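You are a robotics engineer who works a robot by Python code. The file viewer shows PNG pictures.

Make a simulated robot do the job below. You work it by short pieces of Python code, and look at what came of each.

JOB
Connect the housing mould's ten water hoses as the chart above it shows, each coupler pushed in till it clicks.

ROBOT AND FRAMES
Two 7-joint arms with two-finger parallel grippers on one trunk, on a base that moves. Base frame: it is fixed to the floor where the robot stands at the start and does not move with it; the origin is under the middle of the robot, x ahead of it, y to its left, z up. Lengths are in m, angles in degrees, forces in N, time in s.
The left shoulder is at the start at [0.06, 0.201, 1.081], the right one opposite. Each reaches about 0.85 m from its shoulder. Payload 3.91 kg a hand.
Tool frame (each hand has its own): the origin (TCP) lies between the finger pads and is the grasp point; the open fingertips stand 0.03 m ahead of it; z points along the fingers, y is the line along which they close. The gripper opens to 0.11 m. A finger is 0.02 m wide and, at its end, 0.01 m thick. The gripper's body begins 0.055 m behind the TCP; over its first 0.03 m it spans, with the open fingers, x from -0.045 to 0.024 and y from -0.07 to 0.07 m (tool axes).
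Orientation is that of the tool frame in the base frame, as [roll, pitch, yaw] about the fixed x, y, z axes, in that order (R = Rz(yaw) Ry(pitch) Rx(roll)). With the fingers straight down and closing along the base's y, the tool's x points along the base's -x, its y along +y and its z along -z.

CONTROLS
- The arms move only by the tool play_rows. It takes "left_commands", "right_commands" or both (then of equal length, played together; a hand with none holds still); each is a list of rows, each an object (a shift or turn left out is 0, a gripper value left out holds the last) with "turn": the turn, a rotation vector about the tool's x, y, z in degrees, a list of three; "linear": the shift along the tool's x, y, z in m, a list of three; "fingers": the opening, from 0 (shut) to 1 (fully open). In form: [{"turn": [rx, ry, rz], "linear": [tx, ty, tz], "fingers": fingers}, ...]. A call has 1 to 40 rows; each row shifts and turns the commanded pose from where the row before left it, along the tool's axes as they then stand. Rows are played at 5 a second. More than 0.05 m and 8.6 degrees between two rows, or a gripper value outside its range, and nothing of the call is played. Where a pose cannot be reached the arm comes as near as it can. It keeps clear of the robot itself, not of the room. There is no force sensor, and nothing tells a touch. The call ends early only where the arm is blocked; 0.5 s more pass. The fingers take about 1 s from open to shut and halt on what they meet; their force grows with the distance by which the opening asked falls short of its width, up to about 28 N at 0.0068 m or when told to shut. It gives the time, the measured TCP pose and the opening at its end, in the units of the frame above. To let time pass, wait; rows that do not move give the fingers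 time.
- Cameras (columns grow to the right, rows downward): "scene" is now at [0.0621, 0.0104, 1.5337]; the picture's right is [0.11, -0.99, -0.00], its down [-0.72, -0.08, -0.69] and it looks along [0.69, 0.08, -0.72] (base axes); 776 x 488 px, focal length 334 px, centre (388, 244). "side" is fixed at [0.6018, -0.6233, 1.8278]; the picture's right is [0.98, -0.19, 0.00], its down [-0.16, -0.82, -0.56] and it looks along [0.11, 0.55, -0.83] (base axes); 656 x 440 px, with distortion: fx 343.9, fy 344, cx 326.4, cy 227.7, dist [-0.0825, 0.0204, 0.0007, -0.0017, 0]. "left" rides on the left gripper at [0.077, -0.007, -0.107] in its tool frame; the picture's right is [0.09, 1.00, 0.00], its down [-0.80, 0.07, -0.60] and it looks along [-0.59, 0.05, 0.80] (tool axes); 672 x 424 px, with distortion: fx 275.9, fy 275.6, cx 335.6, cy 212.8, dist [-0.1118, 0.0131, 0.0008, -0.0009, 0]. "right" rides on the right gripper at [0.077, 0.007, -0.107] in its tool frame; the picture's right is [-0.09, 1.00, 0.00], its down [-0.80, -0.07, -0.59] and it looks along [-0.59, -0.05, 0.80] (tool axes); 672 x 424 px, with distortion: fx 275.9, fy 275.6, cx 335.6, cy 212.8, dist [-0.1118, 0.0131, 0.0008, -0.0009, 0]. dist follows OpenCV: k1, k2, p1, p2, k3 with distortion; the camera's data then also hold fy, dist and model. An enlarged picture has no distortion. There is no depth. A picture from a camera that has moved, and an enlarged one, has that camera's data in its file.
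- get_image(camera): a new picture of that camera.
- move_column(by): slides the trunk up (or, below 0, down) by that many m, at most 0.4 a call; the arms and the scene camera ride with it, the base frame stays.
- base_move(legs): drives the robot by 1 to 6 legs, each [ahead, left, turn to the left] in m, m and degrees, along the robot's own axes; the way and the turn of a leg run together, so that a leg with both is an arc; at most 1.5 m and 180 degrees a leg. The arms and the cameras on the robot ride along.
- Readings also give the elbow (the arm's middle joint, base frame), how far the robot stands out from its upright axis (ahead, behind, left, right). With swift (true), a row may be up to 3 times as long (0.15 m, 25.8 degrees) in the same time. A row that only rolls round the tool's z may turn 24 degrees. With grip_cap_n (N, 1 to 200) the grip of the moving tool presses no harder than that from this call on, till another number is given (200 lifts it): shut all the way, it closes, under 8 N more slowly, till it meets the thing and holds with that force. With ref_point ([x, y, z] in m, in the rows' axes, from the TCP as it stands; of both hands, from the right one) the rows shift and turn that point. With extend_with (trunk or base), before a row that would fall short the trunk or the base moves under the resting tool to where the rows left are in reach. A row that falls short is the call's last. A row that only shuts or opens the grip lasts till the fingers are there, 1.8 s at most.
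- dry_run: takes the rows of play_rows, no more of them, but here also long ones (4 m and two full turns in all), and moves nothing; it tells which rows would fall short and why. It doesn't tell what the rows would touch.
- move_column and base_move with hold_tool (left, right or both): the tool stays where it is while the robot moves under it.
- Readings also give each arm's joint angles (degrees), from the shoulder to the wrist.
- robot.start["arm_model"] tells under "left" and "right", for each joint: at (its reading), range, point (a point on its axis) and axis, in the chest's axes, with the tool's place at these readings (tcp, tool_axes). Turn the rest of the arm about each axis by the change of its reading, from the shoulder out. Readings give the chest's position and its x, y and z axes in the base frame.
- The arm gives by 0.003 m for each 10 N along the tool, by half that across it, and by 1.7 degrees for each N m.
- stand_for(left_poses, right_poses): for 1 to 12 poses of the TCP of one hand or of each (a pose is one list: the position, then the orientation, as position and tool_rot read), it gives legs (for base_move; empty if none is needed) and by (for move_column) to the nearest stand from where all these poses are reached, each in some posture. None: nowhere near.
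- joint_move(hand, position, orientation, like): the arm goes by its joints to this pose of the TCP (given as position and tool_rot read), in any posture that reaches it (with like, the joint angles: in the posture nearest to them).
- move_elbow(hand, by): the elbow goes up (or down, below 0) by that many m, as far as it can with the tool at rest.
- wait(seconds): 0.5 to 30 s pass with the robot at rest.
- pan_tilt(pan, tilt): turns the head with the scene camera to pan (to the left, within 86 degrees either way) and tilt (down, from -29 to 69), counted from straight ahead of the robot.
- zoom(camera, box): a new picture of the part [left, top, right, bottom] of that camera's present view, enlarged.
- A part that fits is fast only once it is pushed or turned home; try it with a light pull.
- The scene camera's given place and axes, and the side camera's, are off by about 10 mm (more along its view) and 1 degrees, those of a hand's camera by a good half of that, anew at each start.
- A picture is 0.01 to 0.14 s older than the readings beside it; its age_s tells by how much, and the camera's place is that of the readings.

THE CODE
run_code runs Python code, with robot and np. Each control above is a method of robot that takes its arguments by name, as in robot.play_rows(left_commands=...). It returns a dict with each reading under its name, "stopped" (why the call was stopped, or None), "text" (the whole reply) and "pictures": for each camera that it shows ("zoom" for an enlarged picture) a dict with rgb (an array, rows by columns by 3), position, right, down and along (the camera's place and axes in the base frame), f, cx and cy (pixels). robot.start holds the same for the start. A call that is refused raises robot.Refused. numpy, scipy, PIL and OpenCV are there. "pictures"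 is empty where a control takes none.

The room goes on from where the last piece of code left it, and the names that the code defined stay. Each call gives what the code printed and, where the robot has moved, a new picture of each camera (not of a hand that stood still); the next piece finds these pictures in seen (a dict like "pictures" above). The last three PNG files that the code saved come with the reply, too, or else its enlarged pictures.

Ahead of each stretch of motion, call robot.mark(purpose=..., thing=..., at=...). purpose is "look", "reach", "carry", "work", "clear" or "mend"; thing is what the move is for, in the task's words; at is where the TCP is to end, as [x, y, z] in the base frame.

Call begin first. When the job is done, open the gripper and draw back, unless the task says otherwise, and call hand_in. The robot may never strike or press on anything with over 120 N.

Request:
begin()

```text
The code runs in /workdir/runs/start0.
clock: 0.0
left_position: [0.4125, 0.1693, 1.2159]
left_tool_rot: [-180.0, -0.1, 180.0]
left_opening: 0.1099
left_joint angles: [-20.9, 11.9, 2.4, 82.2, -18.9, 93.9, 23.3]
left_elbow: [0.1227, 0.2911, 1.4004]
right_position: [0.3452, -0.1516, 1.232]
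right_tool_rot: [179.9, -0.1, -180.0]
right_opening: 0.11
right_joint angles: [-25.3, 3.2, 5.8, 90.3, -17.5, 96.9, 30.6]
right_elbow: [0.0774, -0.3061, 1.402]
trunk travel left (down, up): [-0.525, 0.065]
robot x, y, heading: [-0.0004, 0.0002, 0.1]
stands out: [0.462, 0.287, 0.365, 0.386]
chest position: [0.002, 0.0011, 1.0808]
chest axes: [[1.0, 0.0, -0.0013], [0.0, 1.0, 0.0], [0.0013, 0.0, 1.0]]
head pan, tilt: [6.6, 46.2]
at 0 s; pictures: scene, right, left, side
```

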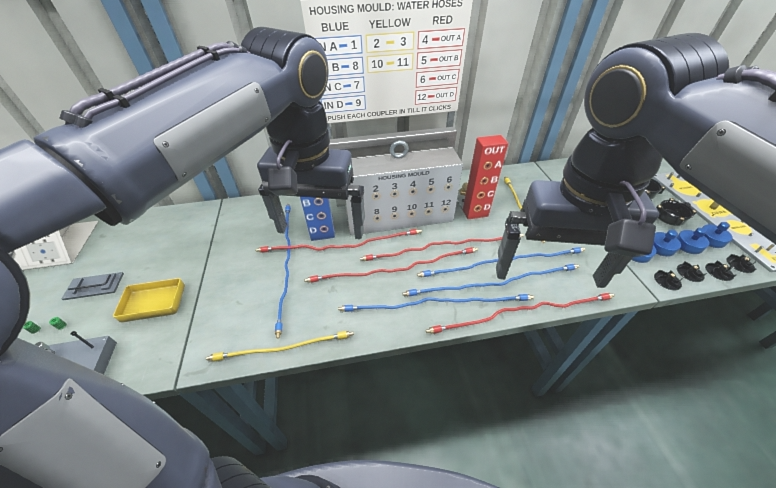

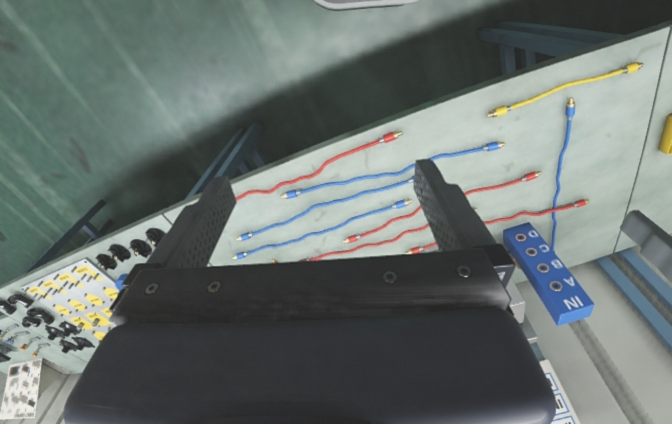

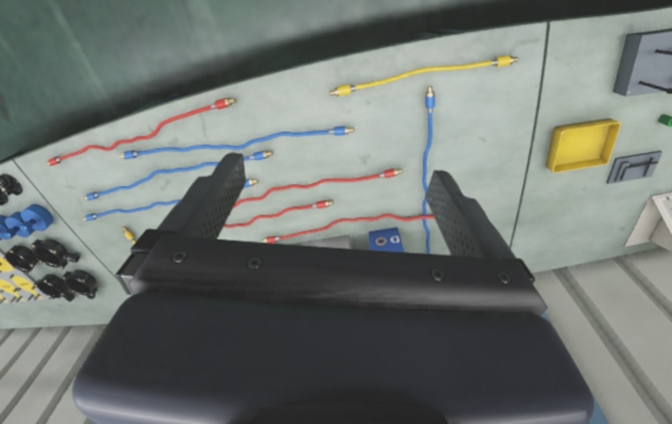

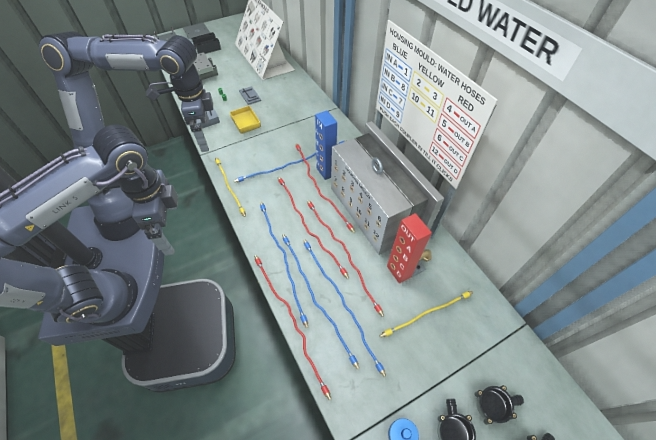

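```python
import json
print(robot.start.keys())
for k,v in robot.start['pictures'].items():
    print(k,{kk:(vv if kk!='rgb' else vv.shape) for kk,vv in v.items()})
print(robot.start['arm_model'])
print(robot.start['text'])
a=robot.zoom(camera='side',box=[365,10,510,200])
b=robot.zoom(camera='scene',box=[290,120,520,260])
c=robot.zoom(camera='scene',box=[290,0,480,130])
```

```text
dict_keys(['stopped', 'text', 'clock', 'left_position', 'left_tool_rot', 'left_opening', 'left_joint angles', 'left_elbow', 'right_position', 'right_tool_rot', 'right_opening', 'right_joint angles', 'right_elbow', 'trunk travel left (down, up)', 'robot x, y, heading', 'stands out', 'chest position', 'chest axes', 'head pan, tilt', 'pictures', 'arm_model'])
scene {'position': array([0.0621, 0.0104, 1.5337]), 'right': array([ 1.143e-01, -9.934e-01, -2.000e-04]), 'down': array([-0.7183, -0.0825, -0.6909]), 'along': array([ 0.6863,  0.0791, -0.723 ]), 'f': 334.2, 'cx': 388.0, 'cy': 244.0, 'age_s': 0.133, 'rgb': (488, 776, 3)}
right {'position': array([ 0.2691, -0.144 ,  1.3392]), 'right': array([ 8.710e-02,  9.962e-01, -5.000e-04]), 'down': array([ 0.8022, -0.0698,  0.5929]), 'along': array([ 0.5906, -0.0521, -0.8052]), 'f': 275.9, 'cx': 335.6, 'cy': 212.8, 'fy': 275.6, 'dist': array([-0.1118,  0.0131,  0.0008, -0.0009,  0.    ]), 'model': 'radial', 'age_s': 0.127, 'rgb': (424, 672, 3)}
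left {'position': array([0.3367, 0.1613, 1.3223]), 'right': array([-8.790e-02,  9.961e-01, -2.000e-04]), 'down': array([0.8011, 0.0709, 0.5943]), 'along': array([ 0.592 ,  0.0521, -0.8042]), 'f': 275.9, 'cx': 335.6, 'cy': 212.8, 'fy': 275.6, 'dist': array([-0.1118,  0.0131,  0.0008, -0.0009,  0.    ]), 'model': 'radial', 'age_s': 0.113, 'rgb': (424, 672, 3)}
side {'position': array([ 0.6018, -0.6233,  1.8278]), 'right': array([ 0.9811, -0.1935,  0.    ]), 'down': array([-0.1608, -0.8154, -0.5561]), 'along': array([ 0.1076,  0.5456, -0.8311]), 'f': 343.9, 'cx': 326.4, 'cy': 227.7, 'fy': 344.0, 'dist': array([-0.0825,  0.0204,  0.0007, -0.0017,  0.    ]), 'model': 'radial', 'age_s': 0.118, 'rgb': (440, 656, 3)}
{'left': {'at': [-20.87, 11.94, 2.43, 82.17, -18.91, 93.89, 23.31], 'range': [[-129.0, 129.0], [-84.0, 118.0], [-147.0, 147.0], [2.0, 152.0], [-164.0, 164.0], [-115.0, 115.0], [-172.0, 172.0]], 'point': [[0.0588, 0.1462, -0.1509], [0.0586, 0.2014, 0.0003], [0.0781, 0.2284, 0.0961], [0.1236, 0.2914, 0.3196], [0.215, 0.252, 0.3265], [0.4094, 0.1682, 0.3412], [0.4095, 0.1682, 0.2712]], 'axis': [[-0.0012, 0.3429, 0.9394], [0.3567, 0.8777, -0.32], [-0.1921, -0.2663, -0.9446], [0.3951, 0.8601, -0.3228], [-0.9161, 0.3949, -0.0692], [0.3958, 0.9183, 0.0006], [-0.0015, 0.0, 1.0]], 'slides': [False, False, False, False, False, False, False], 'tcp': [0.4097, 0.1682, 0.1362], 'tool_axes': [[-1.0, 0.0, -0.0015], [0.0, 1.0, 0.0], [0.0015, 0.0, -1.0]]}, 'right': {'at': [-25.35, 3.24, 5.79, 90.27, -17.52, 96.86, 30.63], 'range': [[-129.0, 129.0], [-84.0, 118.0], [-147.0, 147.0], [2.0, 152.0], [-164.0, 164.0], [-115.0, 115.0], [-172.0, 172.0]], 'point': [[0.0588, -0.1462, -0.1509], [0.0586, -0.2014, 0.0003], [0.0637, -0.2338, 0.0962], [0.0755, -0.3094, 0.3201], [0.1608, -0.2589, 0.3322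], [0.342, -0.1516, 0.3579], [0.3421, -0.1516, 0.2879]], 'axis': [[0.0012, 0.3429, -0.9394], [-0.4285, 0.8489, 0.3093], [0.0499, -0.3196, 0.9463], [-0.5173, 0.8022, 0.2982], [0.8541, 0.5058, 0.1209], [-0.5095, 0.8605, -0.0006], [0.0015, 0.0002, -1.0]], 'slides': [False, False, False, False, False, False, False], 'tcp': [0.3423, -0.1516, 0.1528], 'tool_axes': [[-1.0, 0.0, -0.0015], [0.0, 1.0, 0.0002], [0.0015, 0.0002, -1.0]]}}
clock: 0.0
left_position: [0.4125, 0.1693, 1.2159]
left_tool_rot: [-180.0, -0.1, 180.0]
left_opening: 0.1099
left_joint angles: [-20.9, 11.9, 2.4, 82.2, -18.9, 93.9, 23.3]
left_elbow: [0.1227, 0.2911, 1.4004]
right_position: [0.3452, -0.1516, 1.232]
right_tool_rot: [179.9, -0.1, -180.0]
right_opening: 0.11
right_joint angles: [-25.3, 3.2, 5.8, 90.3, -17.5, 96.9, 30.6]
right_elbow: [0.0774, -0.3061, 1.402]
trunk travel left (down, up): [-0.525, 0.065]
robot x, y, heading: [-0.0004, 0.0002, 0.1]
stands out: [0.462, 0.287, 0.365, 0.386]
chest position: [0.002, 0.0011, 1.0808]
chest axes: [[1.0, 0.0, -0.0013], [0.0, 1.0, 0.0], [0.0013, 0.0, 1.0]]
head pan, tilt: [6.6, 46.2]
at 0 s; pictures: 002_zoom.png, 003_zoom.png, 004_zoom.png
```

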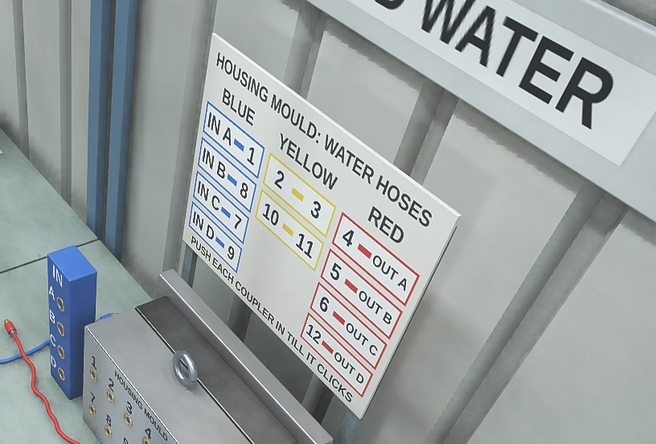

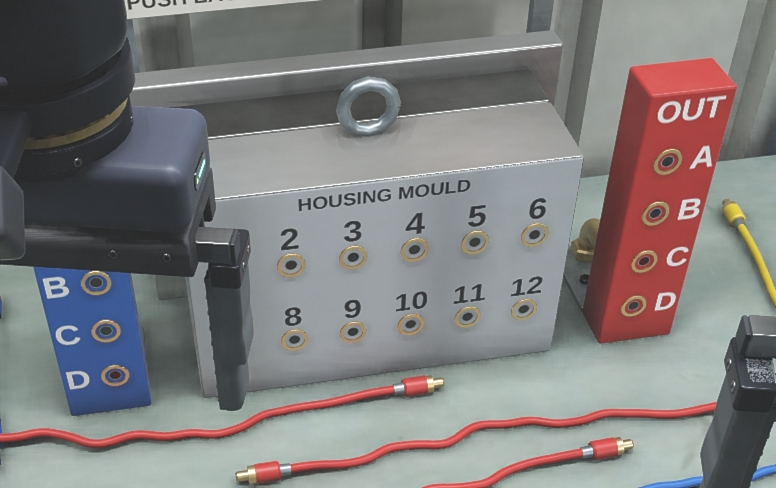

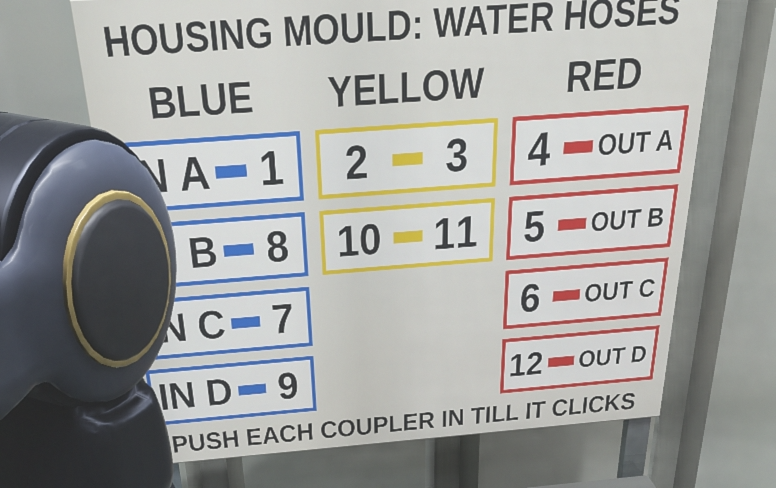

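```python
import cv2, numpy as np
from PIL import Image
from scipy.spatial.transform import Rotation as Rot
from scipy.optimize import least_squares
np.set_printoptions(precision=4,suppress=True,linewidth=150)
def ray(p,uv):
    u,v=uv
    fx=p['f'];fy=p.get('fy',fx)
    if 'dist' in p and p['dist'] is not None and np.any(p['dist']):
        K=np.array([[fx,0,p['cx']],[0,fy,p['cy']],[0,0,1]])
        x,y=cv2.undistortPointsIter(np.array([[[u,v]]],float),K,np.array(p['dist'],float),None,None,(3,50,1e-9))[0,0]
    else: x=(u-p['cx'])/fx;y=(v-p['cy'])/fy
    d=x*np.array(p['right'])+y*np.array(p['down'])+np.array(p['along'])
    return np.array(p['position']),d/np.linalg.norm(d)
def proj(p,X):
    X=np.atleast_2d(X)-p['position']
    c=np.stack([X@p['right'],X@p['down'],X@p['along']],1)
    fx=p['f'];fy=p.get('fy',fx)
    x=c[:,0]/c[:,2];y=c[:,1]/c[:,2]
    if 'dist' in p and p['dist'] is not None:
        k1,k2,p1,p2,k3=p['dist'];r2=x*x+y*y;s=1+k1*r2+k2*r2*r2+k3*r2**3
        x,y=x*s+2*p1*x*y+p2*(r2+2*x*x),y*s+p1*(r2+2*y*y)+2*p2*x*y
    return np.stack([fx*x+p['cx'],fy*y+p['cy']],1).squeeze()
def onz(p,uv,z):
    o,d=ray(p,uv);return o+d*(z-o[2])/d[2]
def tri(obs):
    A=np.zeros((3,3));b=np.zeros(3)
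    rs=[ray(p,uv) for p,uv in obs]
    for o,d in rs:
        M=np.eye(3)-np.outer(d,d);A+=M;b+=M@o
    X=np.linalg.solve(A,b)
    return X,[float(np.linalg.norm(np.cross(X-o,d))) for o,d in rs]
def save(p,name,scale=1):
    im=p['rgb'] if isinstance(p,dict) else p
    if scale!=1: im=cv2.resize(im,None,fx=scale,fy=scale,interpolation=cv2.INTER_CUBIC)
    Image.fromarray(im).save(name)
def Z(cam,box): return robot.zoom(camera=cam,box=list(box))['pictures']['zoom']
S0=robot.start['pictures']
zs_mould=b['pictures']['zoom']
print({k:v for k,v in zs_mould.items() if k!='rgb'})
zd_mould=Z('side',[300,100,450,290])
zd_h1=Z('side',[200,130,380,260])
zd_h2=Z('side',[240,250,480,410])
```

```text
{'position': array([0.0621, 0.0104, 1.5337]), 'right': array([ 0.1143, -0.9934, -0.0002]), 'down': array([-0.7183, -0.0825, -0.6909]), 'along': array([ 0.6863,  0.0791, -0.723 ]), 'f': 1127.6, 'cx': 330.6, 'cy': 426.2, 'age_s': 0.133}
at 0 s; pictures: 005_zoom.png, 006_zoom.png, 007_zoom.png
```

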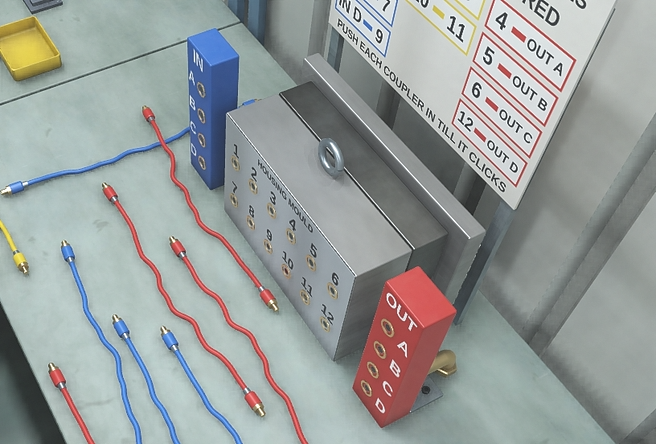

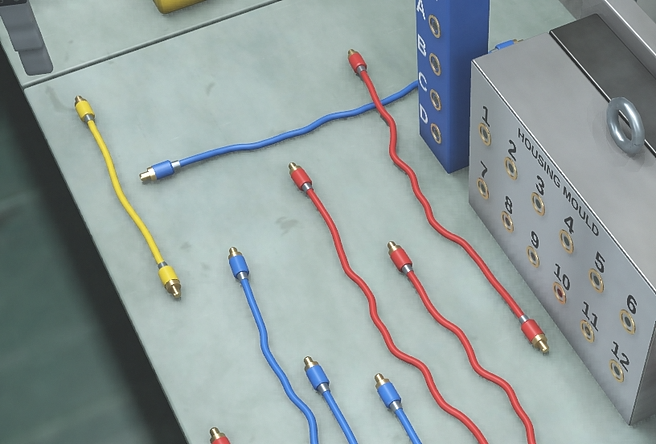

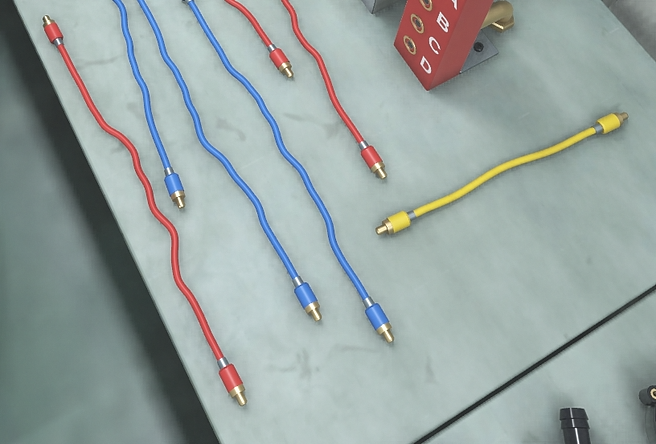

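```python
zs_h1=Z('scene',[190,190,430,370])
zs_h2=Z('scene',[390,200,630,350])
zs_h3=Z('scene',[390,220,450,258])
```

```text
at 0 s; pictures: 008_zoom.png, 009_zoom.png, 010_zoom.png
```

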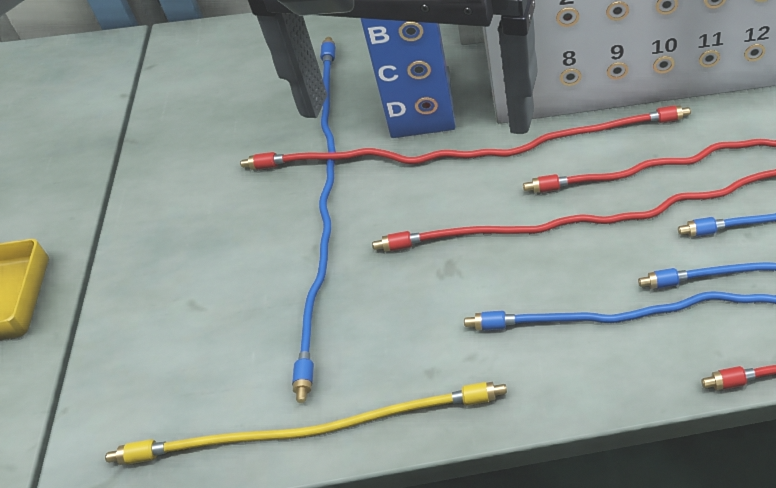

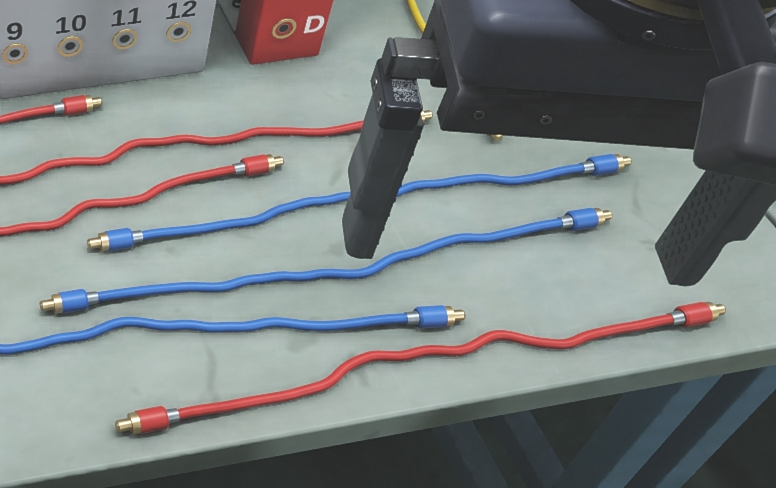

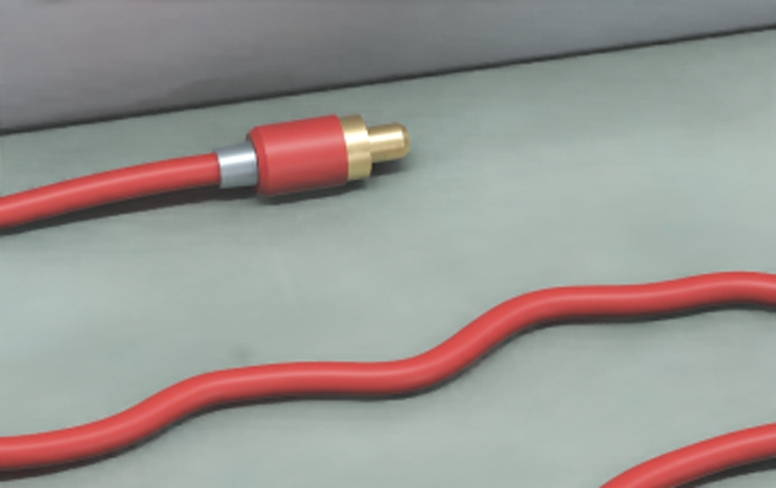

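```python
obs={
'Y1L':[(zs_h1,(137,452)),(zd_h1,(84,110))],
'Y1R':[(zs_h1,(478,393)),(zd_h1,(169,277))],
'B1N':[(zs_h1,(303,372)),(zd_h1,(163,170))],
'R1L':[(zs_h1,(264,161)),(zd_h1,(357,62))],
'R1R':[(zs_h1,(669,115)),(zd_h1,(534,333))],
'R2L':[(zs_h1,(398,241)),(zd_h1,(300,177))],
'R2R':[(zs_h2,(257,165)),(zd_h2,(280,60))],
'R3L':[(zs_h1,(547,184)),(zd_h1,(399,257))],
'B2L':[(zs_h1,(492,321)),(zd_h1,(238,265))],
'B2R':[(zs_h2,(432,317)),(zd_h2,(174,186))],
'B3L':[(zs_h2,(70,301)),(zd_h1,(316,377))],
'B3R':[(zs_h2,(582,218)),(zd_h2,(307,298))],
'B4L':[(zs_h2,(120,239)),(zd_h1,(388,394))],
'B4R':[(zs_h2,(603,165)),(zd_h2,(377,317))],
'R4L':[(zs_h2,(151,419)),(zd_h2,(53,32))],
'R4R':[(zs_h2,(693,314)),(zd_h2,(231,378))],
'2':[(zs_mould,(291,265)),(zd_h1,(511,168))],
'3':[(zs_mould,(353,257)),(zd_h1,(538,203))],
'4':[(zs_mould,(414,249)),(zd_h1,(567,241))],
'5':[(zs_mould,(475,242)),(zd_h1,(597,280))],
'6':[(zs_mould,(535,234)),(zd_h1,(628,321))],
'8':[(zs_mould,(294,339)),(zd_h1,(508,220))],
'9':[(zs_mould,(353,331)),(zd_h1,(533,255))],
'10':[(zs_mould,(410,324)),(zd_h1,(560,292))],
'11':[(zs_mould,(467,316)),(zd_h1,(588,330))],
'12':[(zs_mould,(524,309)),(zd_h1,(617,370))],
'IB':[(zs_mould,(96,283)),(zd_h1,(434,64))],
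'IC':[(zs_mould,(106,331)),(zd_h1,(435,99))],
'ID':[(zs_mould,(115,375)),(zd_h1,(436,133))],
'OA':[(zs_mould,(667,161)),(zd_mould,(388,327))],
'OB':[(zs_mould,(655,213)),(zd_mould,(380,350))],
'OC':[(zs_mould,(644,260)),(zd_mould,(373,370))],
'OD':[(zs_mould,(633,306)),(zd_mould,(367,390))],
}
for k,o in obs.items():
    X,e=tri(o);print(k,X,np.round(e,4))
zl1=Z('left',[320,40,530,172]);zl2=Z('left',[40,80,420,260]);zr1=Z('right',[380,50,660,330])
```

```text
Y1L [0.3563 0.436  0.8175] [0.0073 0.0073]
Y1R [0.4411 0.1649 0.8185] [0.007 0.007]
B1N [0.444  0.3237 0.8161] [0.0063 0.0063]
R1L [0.6911 0.4566 0.8132] [0.0085 0.0085]
R1R [0.8133 0.0212 0.8118] [0.0072 0.0072]
R2L [0.5979 0.2802 0.8163] [0.0079 0.0079]
R2R [ 0.7514 -0.1466  0.8151] [0.0063 0.0063]
R3L [0.69   0.1436 0.8165] [0.008 0.008]
B2L [0.5158 0.1677 0.8167] [0.0072 0.0072]
B2R [ 0.5984 -0.2769  0.8158] [0.0053 0.0053]
B3L [0.5815 0.0113 0.8154] [0.0055 0.0055]
B3R [ 0.7184 -0.4233  0.8149] [0.0045 0.0045]
B4L [ 0.6497 -0.0257  0.8178] [0.0068 0.0068]
B4R [ 0.785  -0.457   0.8161] [0.0057 0.0057]
R4L [ 0.4806 -0.0547  0.8186] [0.0058 0.0058]
R4R [ 0.6238 -0.4839  0.8167] [0.0049 0.0049]
2 [0.8089 0.134  0.9467] [0.007 0.007]
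3 [0.8246 0.0833 0.9476] [0.0071 0.0071]
4 [0.8412 0.0325 0.9472] [0.0065 0.0065]
5 [ 0.857  -0.0186  0.9474] [0.0068 0.0068]
6 [ 0.8724 -0.0698  0.9485] [0.0066 0.0066]
8 [0.8087 0.1338 0.8642] [0.0075 0.0075]
9 [0.8238 0.0823 0.8653] [0.0073 0.0073]
10 [0.8403 0.0319 0.8639] [0.0069 0.0069]
11 [ 0.8563 -0.0191  0.8644] [0.0067 0.0067]
12 [ 0.8718 -0.0705  0.8648] [0.0068 0.0068]
IB [0.7592 0.2879 0.9537] [0.0074 0.0074]
IC [0.7593 0.2874 0.902 ] [0.0078 0.0078]
ID [0.7596 0.2868 0.8495] [0.0073 0.0073]
OA [ 0.9056 -0.1724  1.0075] [0.0062 0.0062]
OB [ 0.9049 -0.1735  0.9548] [0.0057 0.0057]
OC [ 0.9043 -0.1742  0.9037] [0.0055 0.0055]
OD [ 0.9052 -0.1752  0.8484] [0.005 0.005]
at 0 s; pictures: 011_zoom.png, 012_zoom.png, 013_zoom.png
```

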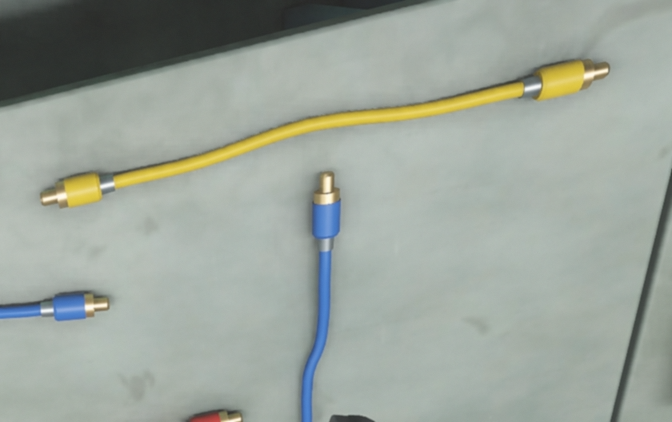

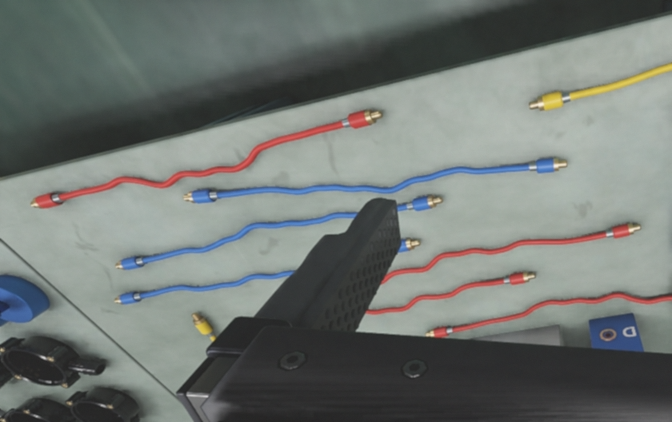

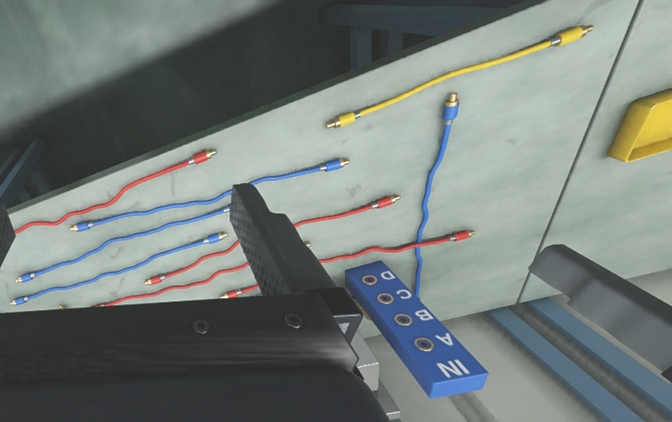

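```python
def tag(p,c): p['cam']=c; return p
for p in (zs_mould,zs_h1,zs_h2,zs_h3): tag(p,'scene')
for p in (zd_mould,zd_h1,zd_h2): tag(p,'side')
for p in (zl1,zl2): tag(p,'left')
tag(zr1,'right')
for k in S0: tag(S0[k],k)
def Z(cam,box):
    p=tag(robot.zoom(camera=cam,box=[float(x) for x in box])['pictures']['zoom'],cam); return p
CAL={c:np.zeros(6) for c in ('scene','side','left','right')}
def cor(p,cal=None):
    e=(cal or CAL)[p['cam']]
    R=np.stack([p['right'],p['down'],p['along']],1)
    U,_,Vt=np.linalg.svd(R);R=U@Vt
    R2=R@Rot.from_rotvec(e[3:]).as_matrix()
    q=dict(p);q['position']=np.array(p['position'])+R@e[:3];q['right'],q['down'],q['along']=R2.T
    return q
add={'Y1L':[(zl1,(561,80)),(zr1,(571,36))],'Y1R':[(zl1,(82,190)),(zr1,(347,120)),(zl2,(552,101))],'B1N':[(zl1,(326,220)),(zr1,(450,112))],
'B2L':[(zl1,(70,306)),(zl2,(545,165)),(zr1,(333,165))],'B2R':[(zl2,(201,196)),(zr1,(82,226))],'R4L':[(zl2,(358,120)),(zr1,(201,157))],'R4R':[(zl2,(45,201))],
'B3L':[(zl2,(422,203))],'B3R':[(zl2,(129,263)),(zr1,(28,276))],'B4R':[(zl2,(127,298)),(zr1,(21,300))],'B4L':[(zr1,(214,238))],'R2L':[(zl2,(620,231)),(zr1,(385,202))],'R2R':[(zr1,(156,279))],
'R3L':[(zl2,(517,278))],'R1L':[(zr1,(461,236))],'ID':[(zl2,(608,335)),(zr1,(370,280))],'IC':[(zr1,(386,298))],'IB':[(zr1,(403,320))]}
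for k,v in add.items(): obs[k]+=v
obs['IA']=[(zr1,(424,345)),(zd_h1,(433,27))]
names=list(obs)
X0=np.array([tri(obs[k])[0] for k in names])
cams=list(CAL)
SIG={'scene':np.array([.007,.007,.012,.012,.012,.012]),'side':np.array([.007,.007,.012,.012,.012,.012]),'left':np.array([.004,.004,.006,.007,.007,.007]),'right':np.array([.004,.004,.006,.007,.007,.007])}
def res(x):
    cal={c:x[6*i:6*i+6] for i,c in enumerate(cams)};X=x[24:].reshape(-1,3);r=[];cache={}
    for k,P in zip(names,X):
        for p,uv in obs[k]:
            if id(p) not in cache: cache[id(p)]=cor(p,cal)
            r+=list((proj(cache[id(p)],P)-np.array(uv))/1.0)
    for c in cams:r+=list(cal[c]/SIG[c])
    zc=np.array([P[2] for k,P in zip(names,X) if len(k)==3]);r+=list((zc-zc.mean())/.001)
    return np.array(r)
s=least_squares(res,np.r_[np.zeros(24),X0.ravel()],x_scale=0.01)
for i,c in enumerate(cams): CAL[c]=s.x[6*i:6*i+6];print(c,CAL[c])
print('rms',np.sqrt(np.mean(s.fun**2)))
PT={k:P for k,P in zip(names,s.x[24:].reshape(-1,3))}
d=PT['2']+PT['8']-PT['6']-PT['12'];psi=np.arctan2(-d[0],d[1]);print(np.degrees(psi))
n_=np.array([np.cos(psi),np.sin(psi),0]);t_=np.array([-np.sin(psi),np.cos(psi),0])
v0=((PT['3']+PT['4']+PT['9']+PT['10'])/4)@t_
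def B(P): P=np.asarray(P);return np.stack([P@n_,P@t_-v0,P[...,2]],-1)
def W(b): b=np.asarray(b,float);return b[0]*n_+(b[1]+v0)*t_+np.array([0,0,b[2]])
print(v0)
for k in names:print(k,PT[k],B(PT[k]))
zt=np.mean([PT[k][2] for k in names if len(k)==3])
sc=cor(S0['scene']);sd=cor(S0['side'])
print('edge',B(onz(sc,(175,390),zt-.011)),B(onz(sc,(657,303),zt-.011)))
print('Y2',B(onz(cor(zd_h2),(398,221),zt)),B(onz(cor(zd_h2),(608,124),zt)),'R3R',B(onz(cor(zd_h2),(372,159),zt)),'B1F',B(onz(cor(zs_h1),(328,49),zt)))
print('feet',B(onz(sc,(545,395),0)),B(onz(sc,(262,462),0)))
print('base',[onz(sd,uv,.3) for uv in [(228,300),(232,355),(135,385),(190,280)]])
```

```text
scene [-0.0072 -0.0011 -0.0028  0.002  -0.007   0.0043]
side [ 0.0054  0.0047  0.0002 -0.0003 -0.0002 -0.0006]
left [-0.0047 -0.0009  0.0005 -0.0007 -0.0007 -0.005 ]
right [ 0.0038 -0.0005 -0.0039 -0.0094 -0.0015  0.0023]
rms 0.4574772304967036
17.212472741555
-0.1850144620367814
Y1L [0.3592 0.4568 0.7994] [0.4783 0.5151 0.7994]
Y1R [0.4462 0.1799 0.7993] [0.4794 0.2248 0.7993]
B1N [0.4493 0.3415 0.7987] [0.5303 0.3782 0.7987]
R1L [0.6995 0.4751 0.7991] [0.8087 0.4318 0.7991]
R1R [0.8236 0.0305 0.7985] [ 0.7958 -0.0296  0.7985]
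R2L [0.6057 0.2954 0.7996] [0.666  0.2879 0.7996]
R2R [ 0.7616 -0.1399  0.7991] [ 0.6861 -0.174   0.7991]
R3L [0.6996 0.156  0.7997] [0.7144 0.1271 0.7997]
B2L [0.5221 0.1804 0.7993] [0.5521 0.2028 0.7993]
B2R [ 0.6066 -0.2733  0.7991] [ 0.4986 -0.2555  0.7991]
B3L [0.5892 0.0208 0.7991] [0.569  0.0306 0.7991]
B3R [ 0.728  -0.4214  0.7988] [ 0.5707 -0.4329  0.7988]
B4L [ 0.6591 -0.0167  0.7999] [ 0.6247 -0.0259  0.7999]
B4R [ 0.796  -0.456   0.7994] [ 0.6255 -0.4861  0.7994]
R4L [ 0.4874 -0.047   0.7997] [ 0.4517 -0.0041  0.7997]
R4R [ 0.6325 -0.484   0.7995] [ 0.461  -0.4645  0.7995]
2 [0.8193 0.1453 0.9349] [0.8256 0.0813 0.9349]
3 [0.8352 0.0936 0.9357] [0.8255 0.0273 0.9357]
4 [0.8521 0.0419 0.9353] [ 0.8264 -0.0271  0.9353]
5 [ 0.8682 -0.0102  0.9353] [ 0.8263 -0.0816  0.9353]
6 [ 0.8839 -0.0623  0.9363] [ 0.8259 -0.136   0.9363]
8 [0.8196 0.1456 0.8502] [0.826  0.0816 0.8502]
9 [0.8349 0.0931 0.8513] [0.8251 0.0269 0.8513]
10 [0.8518 0.0419 0.8498] [ 0.826  -0.0271  0.8498]
11 [ 0.868  -0.0101  0.8503] [ 0.8262 -0.0815  0.8503]
12 [ 0.8837 -0.0625  0.8505] [ 0.8257 -0.1362  0.8505]
IB [0.7688 0.3018 0.9423] [0.8237 0.2458 0.9423]
IC [0.7689 0.302  0.8892] [0.8238 0.246  0.8892]
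ID [0.7698 0.3023 0.8352] [0.8248 0.246  0.8352]
OA [ 0.9173 -0.167   0.9963] [ 0.8268 -0.2459  0.9963]
OB [ 0.9169 -0.1677  0.9426] [ 0.8262 -0.2465  0.9426]
OC [ 0.9167 -0.168   0.8904] [ 0.826  -0.2468  0.8904]
OD [ 0.918  -0.1687  0.8339] [ 0.827  -0.2477  0.8339]
IA [0.7675 0.2989 0.9973] [0.8216 0.2434 0.9973]
edge [0.4217 0.5995 0.7883] [ 0.4227 -0.5972  0.7883]
Y2 [ 0.7031 -0.4115  0.7993] [ 0.9901 -0.4343  0.7993] R3R [ 0.7171 -0.3366  0.7993] B1F [0.992  0.3656 0.7993]
feet [ 0.4705 -0.5863  0.    ] [0.4417 0.6299 0.    ]
base [array([0.2695, 0.0598, 0.3   ]), array([ 0.2749, -0.1991,  0.3   ]), array([-0.1384, -0.2526,  0.3   ]), array([0.0887, 0.199 , 0.3   ])]
at 0 s; pictures: none, as the robot has not moved
```

```python
g1=Z('scene',[220,90,420,250]);g2=Z('scene',[470,110,720,300]);g3=Z('side',[70,40,250,260])
```

```text
at 0 s; pictures: 014_zoom.png, 015_zoom.png, 016_zoom.png
```

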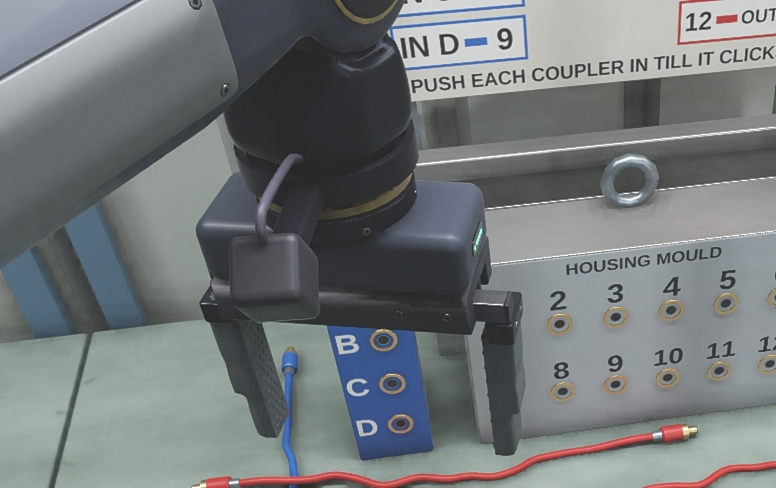

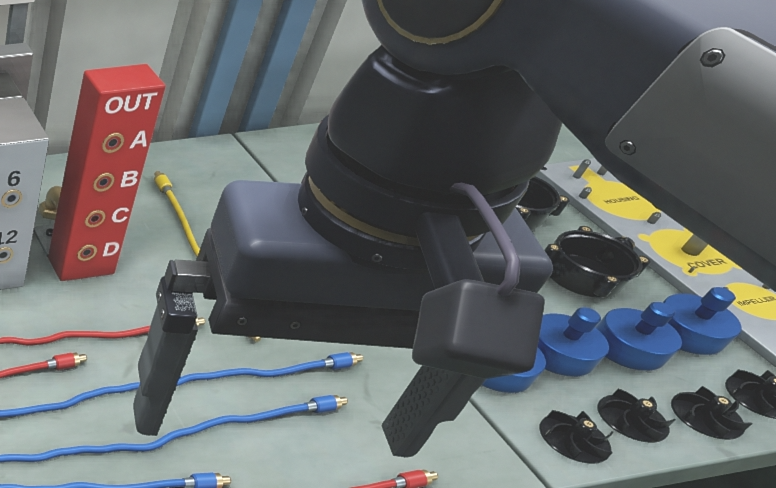

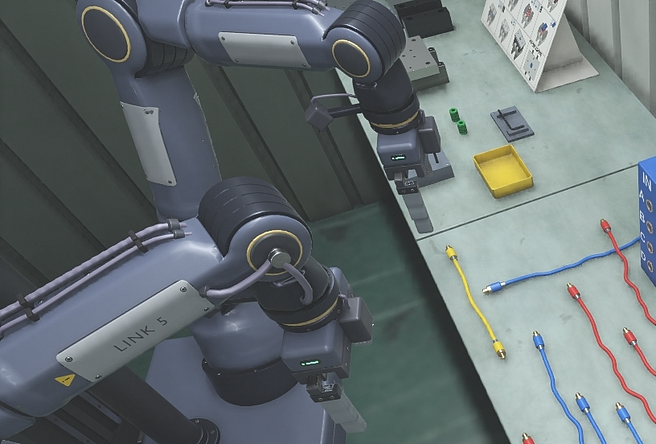

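```python
AM=robot.start['arm_model']
def fk(h,q,full=False):
    m=AM[h];R=np.eye(3);t=np.zeros(3);pts=[];axs=[]
    for i in range(7):
        a=np.array(m['axis'][i]);a=a/np.linalg.norm(a);p=np.array(m['point'][i])
        pts.append(R@p+t);axs.append(R@a)
        Ri=Rot.from_rotvec(a*np.radians(q[i]-m['at'][i])).as_matrix()
        t=t+R@(p-Ri@p);R=R@Ri
    P=R@np.array(m['tcp'])+t;T=R@np.array(m['tool_axes']).T
    return (P,T,np.array(pts),np.array(axs)) if full else (P,T)
def ik(h,P,T,q0=None,w=0.003,it=80):
    m=AM[h];lo,hi=np.array(m['range']).T;q=np.array(q0 if q0 is not None else m['at'],float)
    for _ in range(it):
        p,R,pts,axs=fk(h,q,True)
        e=np.r_[P-p,0.3*Rot.from_matrix(T@R.T).as_rotvec()]
        if np.linalg.norm(e)<1e-4:break
        J=np.vstack([np.cross(axs,p-pts).T,0.3*axs.T])
        free=np.ones(7,bool)
        for _2 in range(3):
            Jf=J*free;dq=np.degrees(Jf.T@np.linalg.solve(Jf@Jf.T+w*w*np.eye(6)*10,e))
            bad=((q<=lo+1)&(dq<0))|((q>=hi-1)&(dq>0))
            if not bad.any():break
            free&=~bad
        dq*=min(1,10/max(1e-9,abs(dq).max()));q=np.clip(q+dq,lo+1,hi-1)
    return q,np.linalg.norm(e)
Rz=lambda a:Rot.from_euler('z',a,degrees=True).as_matrix()
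Ry=lambda a:Rot.from_euler('y',a,degrees=True).as_matrix()
Rx=lambda a:Rot.from_euler('x',a,degrees=True).as_matrix()
R_DOWN=np.diag([-1.,1,-1])
TH=30.
def toolR(yaw,roll=0,pitch=0,th=None):
    # bench-frame tool orientation for a coupler that points along yaw; pitch>0 = nose up; roll>0 = wrist leans right
    return Rz(yaw)@Ry(-pitch)@Rx(roll)@Ry(-(TH if th is None else th))@R_DOWN
GC=np.array([0.0015,0,0.0262])   # coupler sleeve centre in the tool frame
def chain(h,rob,poses,q0=None):
    q=q0;out=[];prev=(np.array([rob[0]+.4,rob[1]+(.17 if h=='left' else -.17),1.1]),0)
    for c,yaw in poses:
        for s_ in np.linspace(0,1,9)[1:]:
            cc=prev[0]*(1-s_)+np.array(c)*s_;y=prev[1]*(1-s_)+yaw*s_
            T=toolR(y);P=cc-T@GC-np.array([rob[0],rob[1],rob[2]])
            q,e=ik(h,P,T,q)
        prev=(np.array(c),yaw);el=fk(h,q,True)[2][3]+np.array(rob)
        out.append((c,yaw,np.round(q),round(e,4),np.round(el,2)))
    return out
for rob in [(0.17,0,1.081)]:
  for h,ps in [('left',[((.666,.288,.8),90),((.80,-.136,.85),0)]),('right',[((.686,-.174,.8),-90),((.80,-.246,.835),0)]),
   ('left',[((.809,.432,.8),90),((.80,-.08,.935),0)]),('left',[((.452,-.004,.8),90),((.80,-.027,.935),0)]),('right',[((.461,-.4645,.8),-90),((.80,-.246,.996),0)]),
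   ('left',[((.479,.515,.8),90),((.80,.08,.935),0)]),('right',[((.479,.225,.8),-90),((.80,.027,.935),0)]),('right',[((.4986,-.2555,.8),-95),((.80,.136,.85),0)]),
   ('left',[((.53,.378,.8),-180)]),('left',[((.53,.378,.8),180)]),('left',[((.992,.366,.8),0)]),('right',[((.703,-.41,.8),180)]),('right',[((.703,-.41,.8),-180)]),('right',[((.99,-.434,.8),0)])]:
    for o in chain(h,rob,ps):print(h,*o)
    print()
```

```text
left (0.666, 0.288, 0.8) 90 [ -9.  58. -13.  94. -57.  48. 138.] 0.0 [0.51 0.22 1.27]
left (0.8, -0.136, 0.85) 0 [-28.  78.  13.  58. -68.  47.  73.] 0.0 [0.52 0.08 1.2 ]

right (0.686, -0.174, 0.8) -90 [-19.  66.  -9.  83. -49.  58. 141.] 0.0 [ 0.52 -0.16  1.25]
right (0.8, -0.246, 0.835) 0 [ 11.  51.   5.  90. -72.  18.  52.] 0.0 [ 0.49 -0.32  1.26]

left (0.809, 0.432, 0.8) 90 [  8.  72. -14.  46. -43.  59. 101.] 0.0 [0.55 0.28 1.17]
left (0.8, -0.08, 0.935) 0 [-28.  63.   8.  68. -57.  46.  65.] 0.0001 [0.49 0.12 1.28]

left (0.452, -0.004, 0.8) 90 [-54.  69.  -4. 105. -31.  54. 171.] 0.0 [0.41 0.   1.29]
left (0.8, -0.027, 0.935) 0 [-22.  57.   8.  76. -60.  42.  64.] 0.0 [0.49 0.16 1.29]

right (0.461, -0.4645, 0.8) -90 [  19.   37.  -20.  128. -113.   32.  167.] 0.0 [ 0.42 -0.36  1.31]
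right (0.8, -0.246, 0.996) 0 [ 12.  35.  17.  87. -48.  37.  28.] 0.0 [ 0.42 -0.33  1.33]

left (0.479, 0.515, 0.8) 90 [  22.   38.  -23.  119. -107.   26.  155.] 0.0 [0.42 0.37 1.31]
left (0.8, 0.08, 0.935) 0 [ -8.  49.  12.  86. -65.  37.  60.] 0.0 [0.48 0.24 1.3 ]

right (0.479, 0.225, 0.8) -90 [-59.  95.   8.  45. -29.  89. 165.] 0.0 [0.4  0.08 1.16]
right (0.8, 0.027, 0.935) 0 [-20.  58.  11.  76. -63.  44.  66.] 0.0 [ 0.5  -0.17  1.29]

right (0.4986, -0.2555, 0.8) -95 [-23.  53. -19. 126. -67.  36. 171.] 0.0001 [ 0.48 -0.17  1.31]
right (0.8, 0.136, 0.85) 0 [-27.  78.  13.  58. -68.  47.  73.] 0.0 [ 0.52 -0.08  1.2 ]

left (0.53, 0.378, 0.8) -180 [  38.   51.   19.   90.  -45.   73. -171.] 0.0 [0.44 0.42 1.23]

left (0.53, 0.378, 0.8) 180 [ 12.  51. -19.  90. -17.  62. 169.] 0.0 [0.48 0.33 1.26]

left (0.992, 0.366, 0.8) 0 [ 16.  91.  14.   3. -25.  51. -17.] 0.0216 [0.55 0.29 1.05]

right (0.703, -0.41, 0.8) 180 [  42.   85.   77.   44.  -95.  113. -171.] 0.0391 [ 0.48 -0.42  1.03]

right (0.703, -0.41, 0.8) -180 [ 17.  77. -17.  29. -12.  96. 163.] 0.0 [ 0.54 -0.32  1.12]

right (0.99, -0.434, 0.8) 0 [ 21.  89.  12.   3. -19.  50. -23.] 0.0373 [ 0.54 -0.32  1.05]
at 0 s; pictures: none, as the robot has not moved
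```

```python
tgt=W([0.17,0,0]);phi=np.degrees(psi)-0.1
al=(Rz(-phi/2-0.1)@(tgt-np.array([-0.0004,0.0002,0])))[:2]*(np.radians(phi/2)/np.sin(np.radians(phi/2)))
robot.mark(purpose='reach',thing='red hose for 12 - OUT D',at=[float(x) for x in W([0.515,-0.15,1.23])])
r=robot.base_move(legs=[[float(al[0]),float(al[1]),float(phi)]])
print(r['text'])
r=robot.pan_tilt(pan=0,tilt=52)
print(r['text']);LAST=r
print(B(np.r_[r['robot x, y, heading'][:2],0]))
```

```text
clock: 2.2
left_position: [0.5614, 0.1556, 1.2146]
left_tool_rot: [180.0, -0.2, -162.7]
left_opening: 0.1099
left_joint angles: [-20.9, 12.0, 2.4, 82.1, -18.9, 93.9, 23.3]
left_elbow: [0.2476, 0.1881, 1.3991]
right_position: [0.591, -0.1717, 1.2326]
right_tool_rot: [180.0, -0.2, -162.8]
right_opening: 0.11
right_joint angles: [-25.3, 3.3, 5.7, 90.2, -17.5, 96.9, 30.6]
right_elbow: [0.3818, -0.4022, 1.4044]
trunk travel left (down, up): [-0.525, 0.065]
robot x, y, heading: [0.2164, -0.1324, 17.3]
stands out: [0.463, 0.287, 0.365, 0.386]
chest position: [0.2176, -0.1287, 1.0808]
chest axes: [[0.9547, 0.2974, -0.0016], [-0.2974, 0.9547, 0.0002], [0.0016, 0.0003, 1.0]]
head pan, tilt: [6.6, 46.2]
clock: 3.3
left_position: [0.5602, 0.1557, 1.2159]
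left_tool_rot: [180.0, -0.1, -162.7]
left_opening: 0.1099
left_joint angles: [-20.9, 12.0, 2.4, 82.1, -18.9, 93.9, 23.3]
left_elbow: [0.2476, 0.1881, 1.3991]
right_position: [0.5904, -0.1707, 1.2325]
right_tool_rot: [180.0, -0.1, -162.8]
right_opening: 0.11
right_joint angles: [-25.3, 3.3, 5.8, 90.2, -17.5, 96.9, 30.6]
right_elbow: [0.3818, -0.4022, 1.4044]
trunk travel left (down, up): [-0.525, 0.065]
robot x, y, heading: [0.2162, -0.1323, 17.3]
stands out: [0.462, 0.287, 0.365, 0.385]
chest position: [0.2171, -0.1286, 1.0808]
chest axes: [[0.9548, 0.2973, -0.0013], [-0.2973, 0.9548, 0.0], [0.0012, 0.0004, 1.0]]
head pan, tilt: [0.0, 52.0]
[ 0.1674 -0.0053  0.    ]
at 3 s; pictures: scene, right, left, side
```

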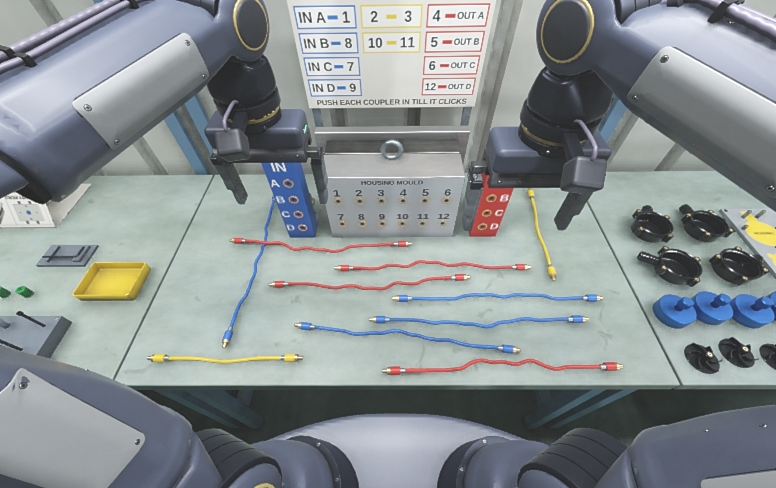

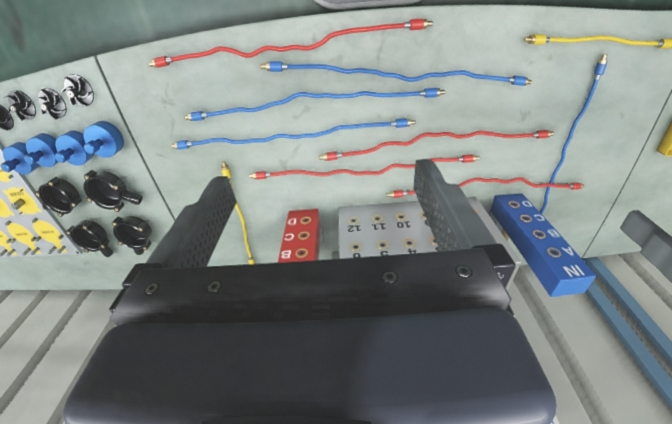

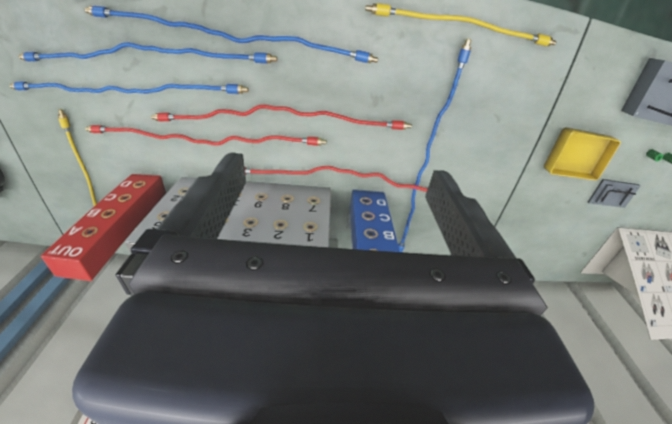

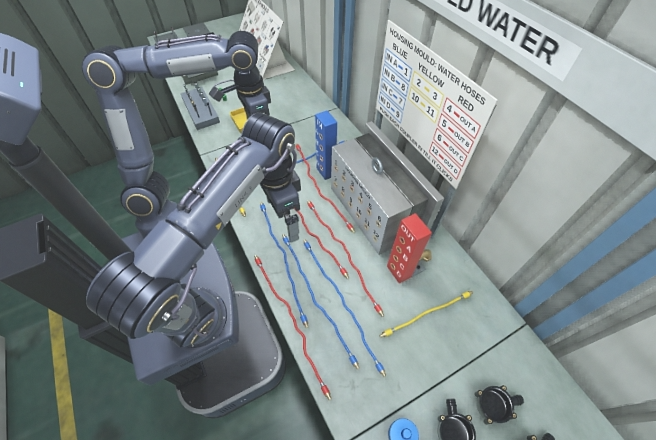

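```python
SZ={'scene':(776,488),'side':(656,440),'left':(672,424),'right':(672,424)}
CUR={}
def refresh(cs=('scene','side','left','right')):
    for c in cs: CUR[c]=tag(robot.get_image(camera=c)['pictures'][c],c)
def Zat(cam,X,mag=6):
    w,h=SZ[cam];u,v=proj(cor(CUR[cam]),X);a,b_=w/mag/2,h/mag/2
    u=np.clip(u,a,w-a);v=np.clip(v,b_,h-b_)
    return Z(cam,[u-a,v-b_,u+a,v+b_])
refresh()
z1=Zat('scene',PT['10'],12);z2=Zat('side',PT['OD'],12);z3=Zat('left',PT['R2L'],10)
```

```text
at 3 s; pictures: 024_zoom.png, 025_zoom.png, 026_zoom.png
```

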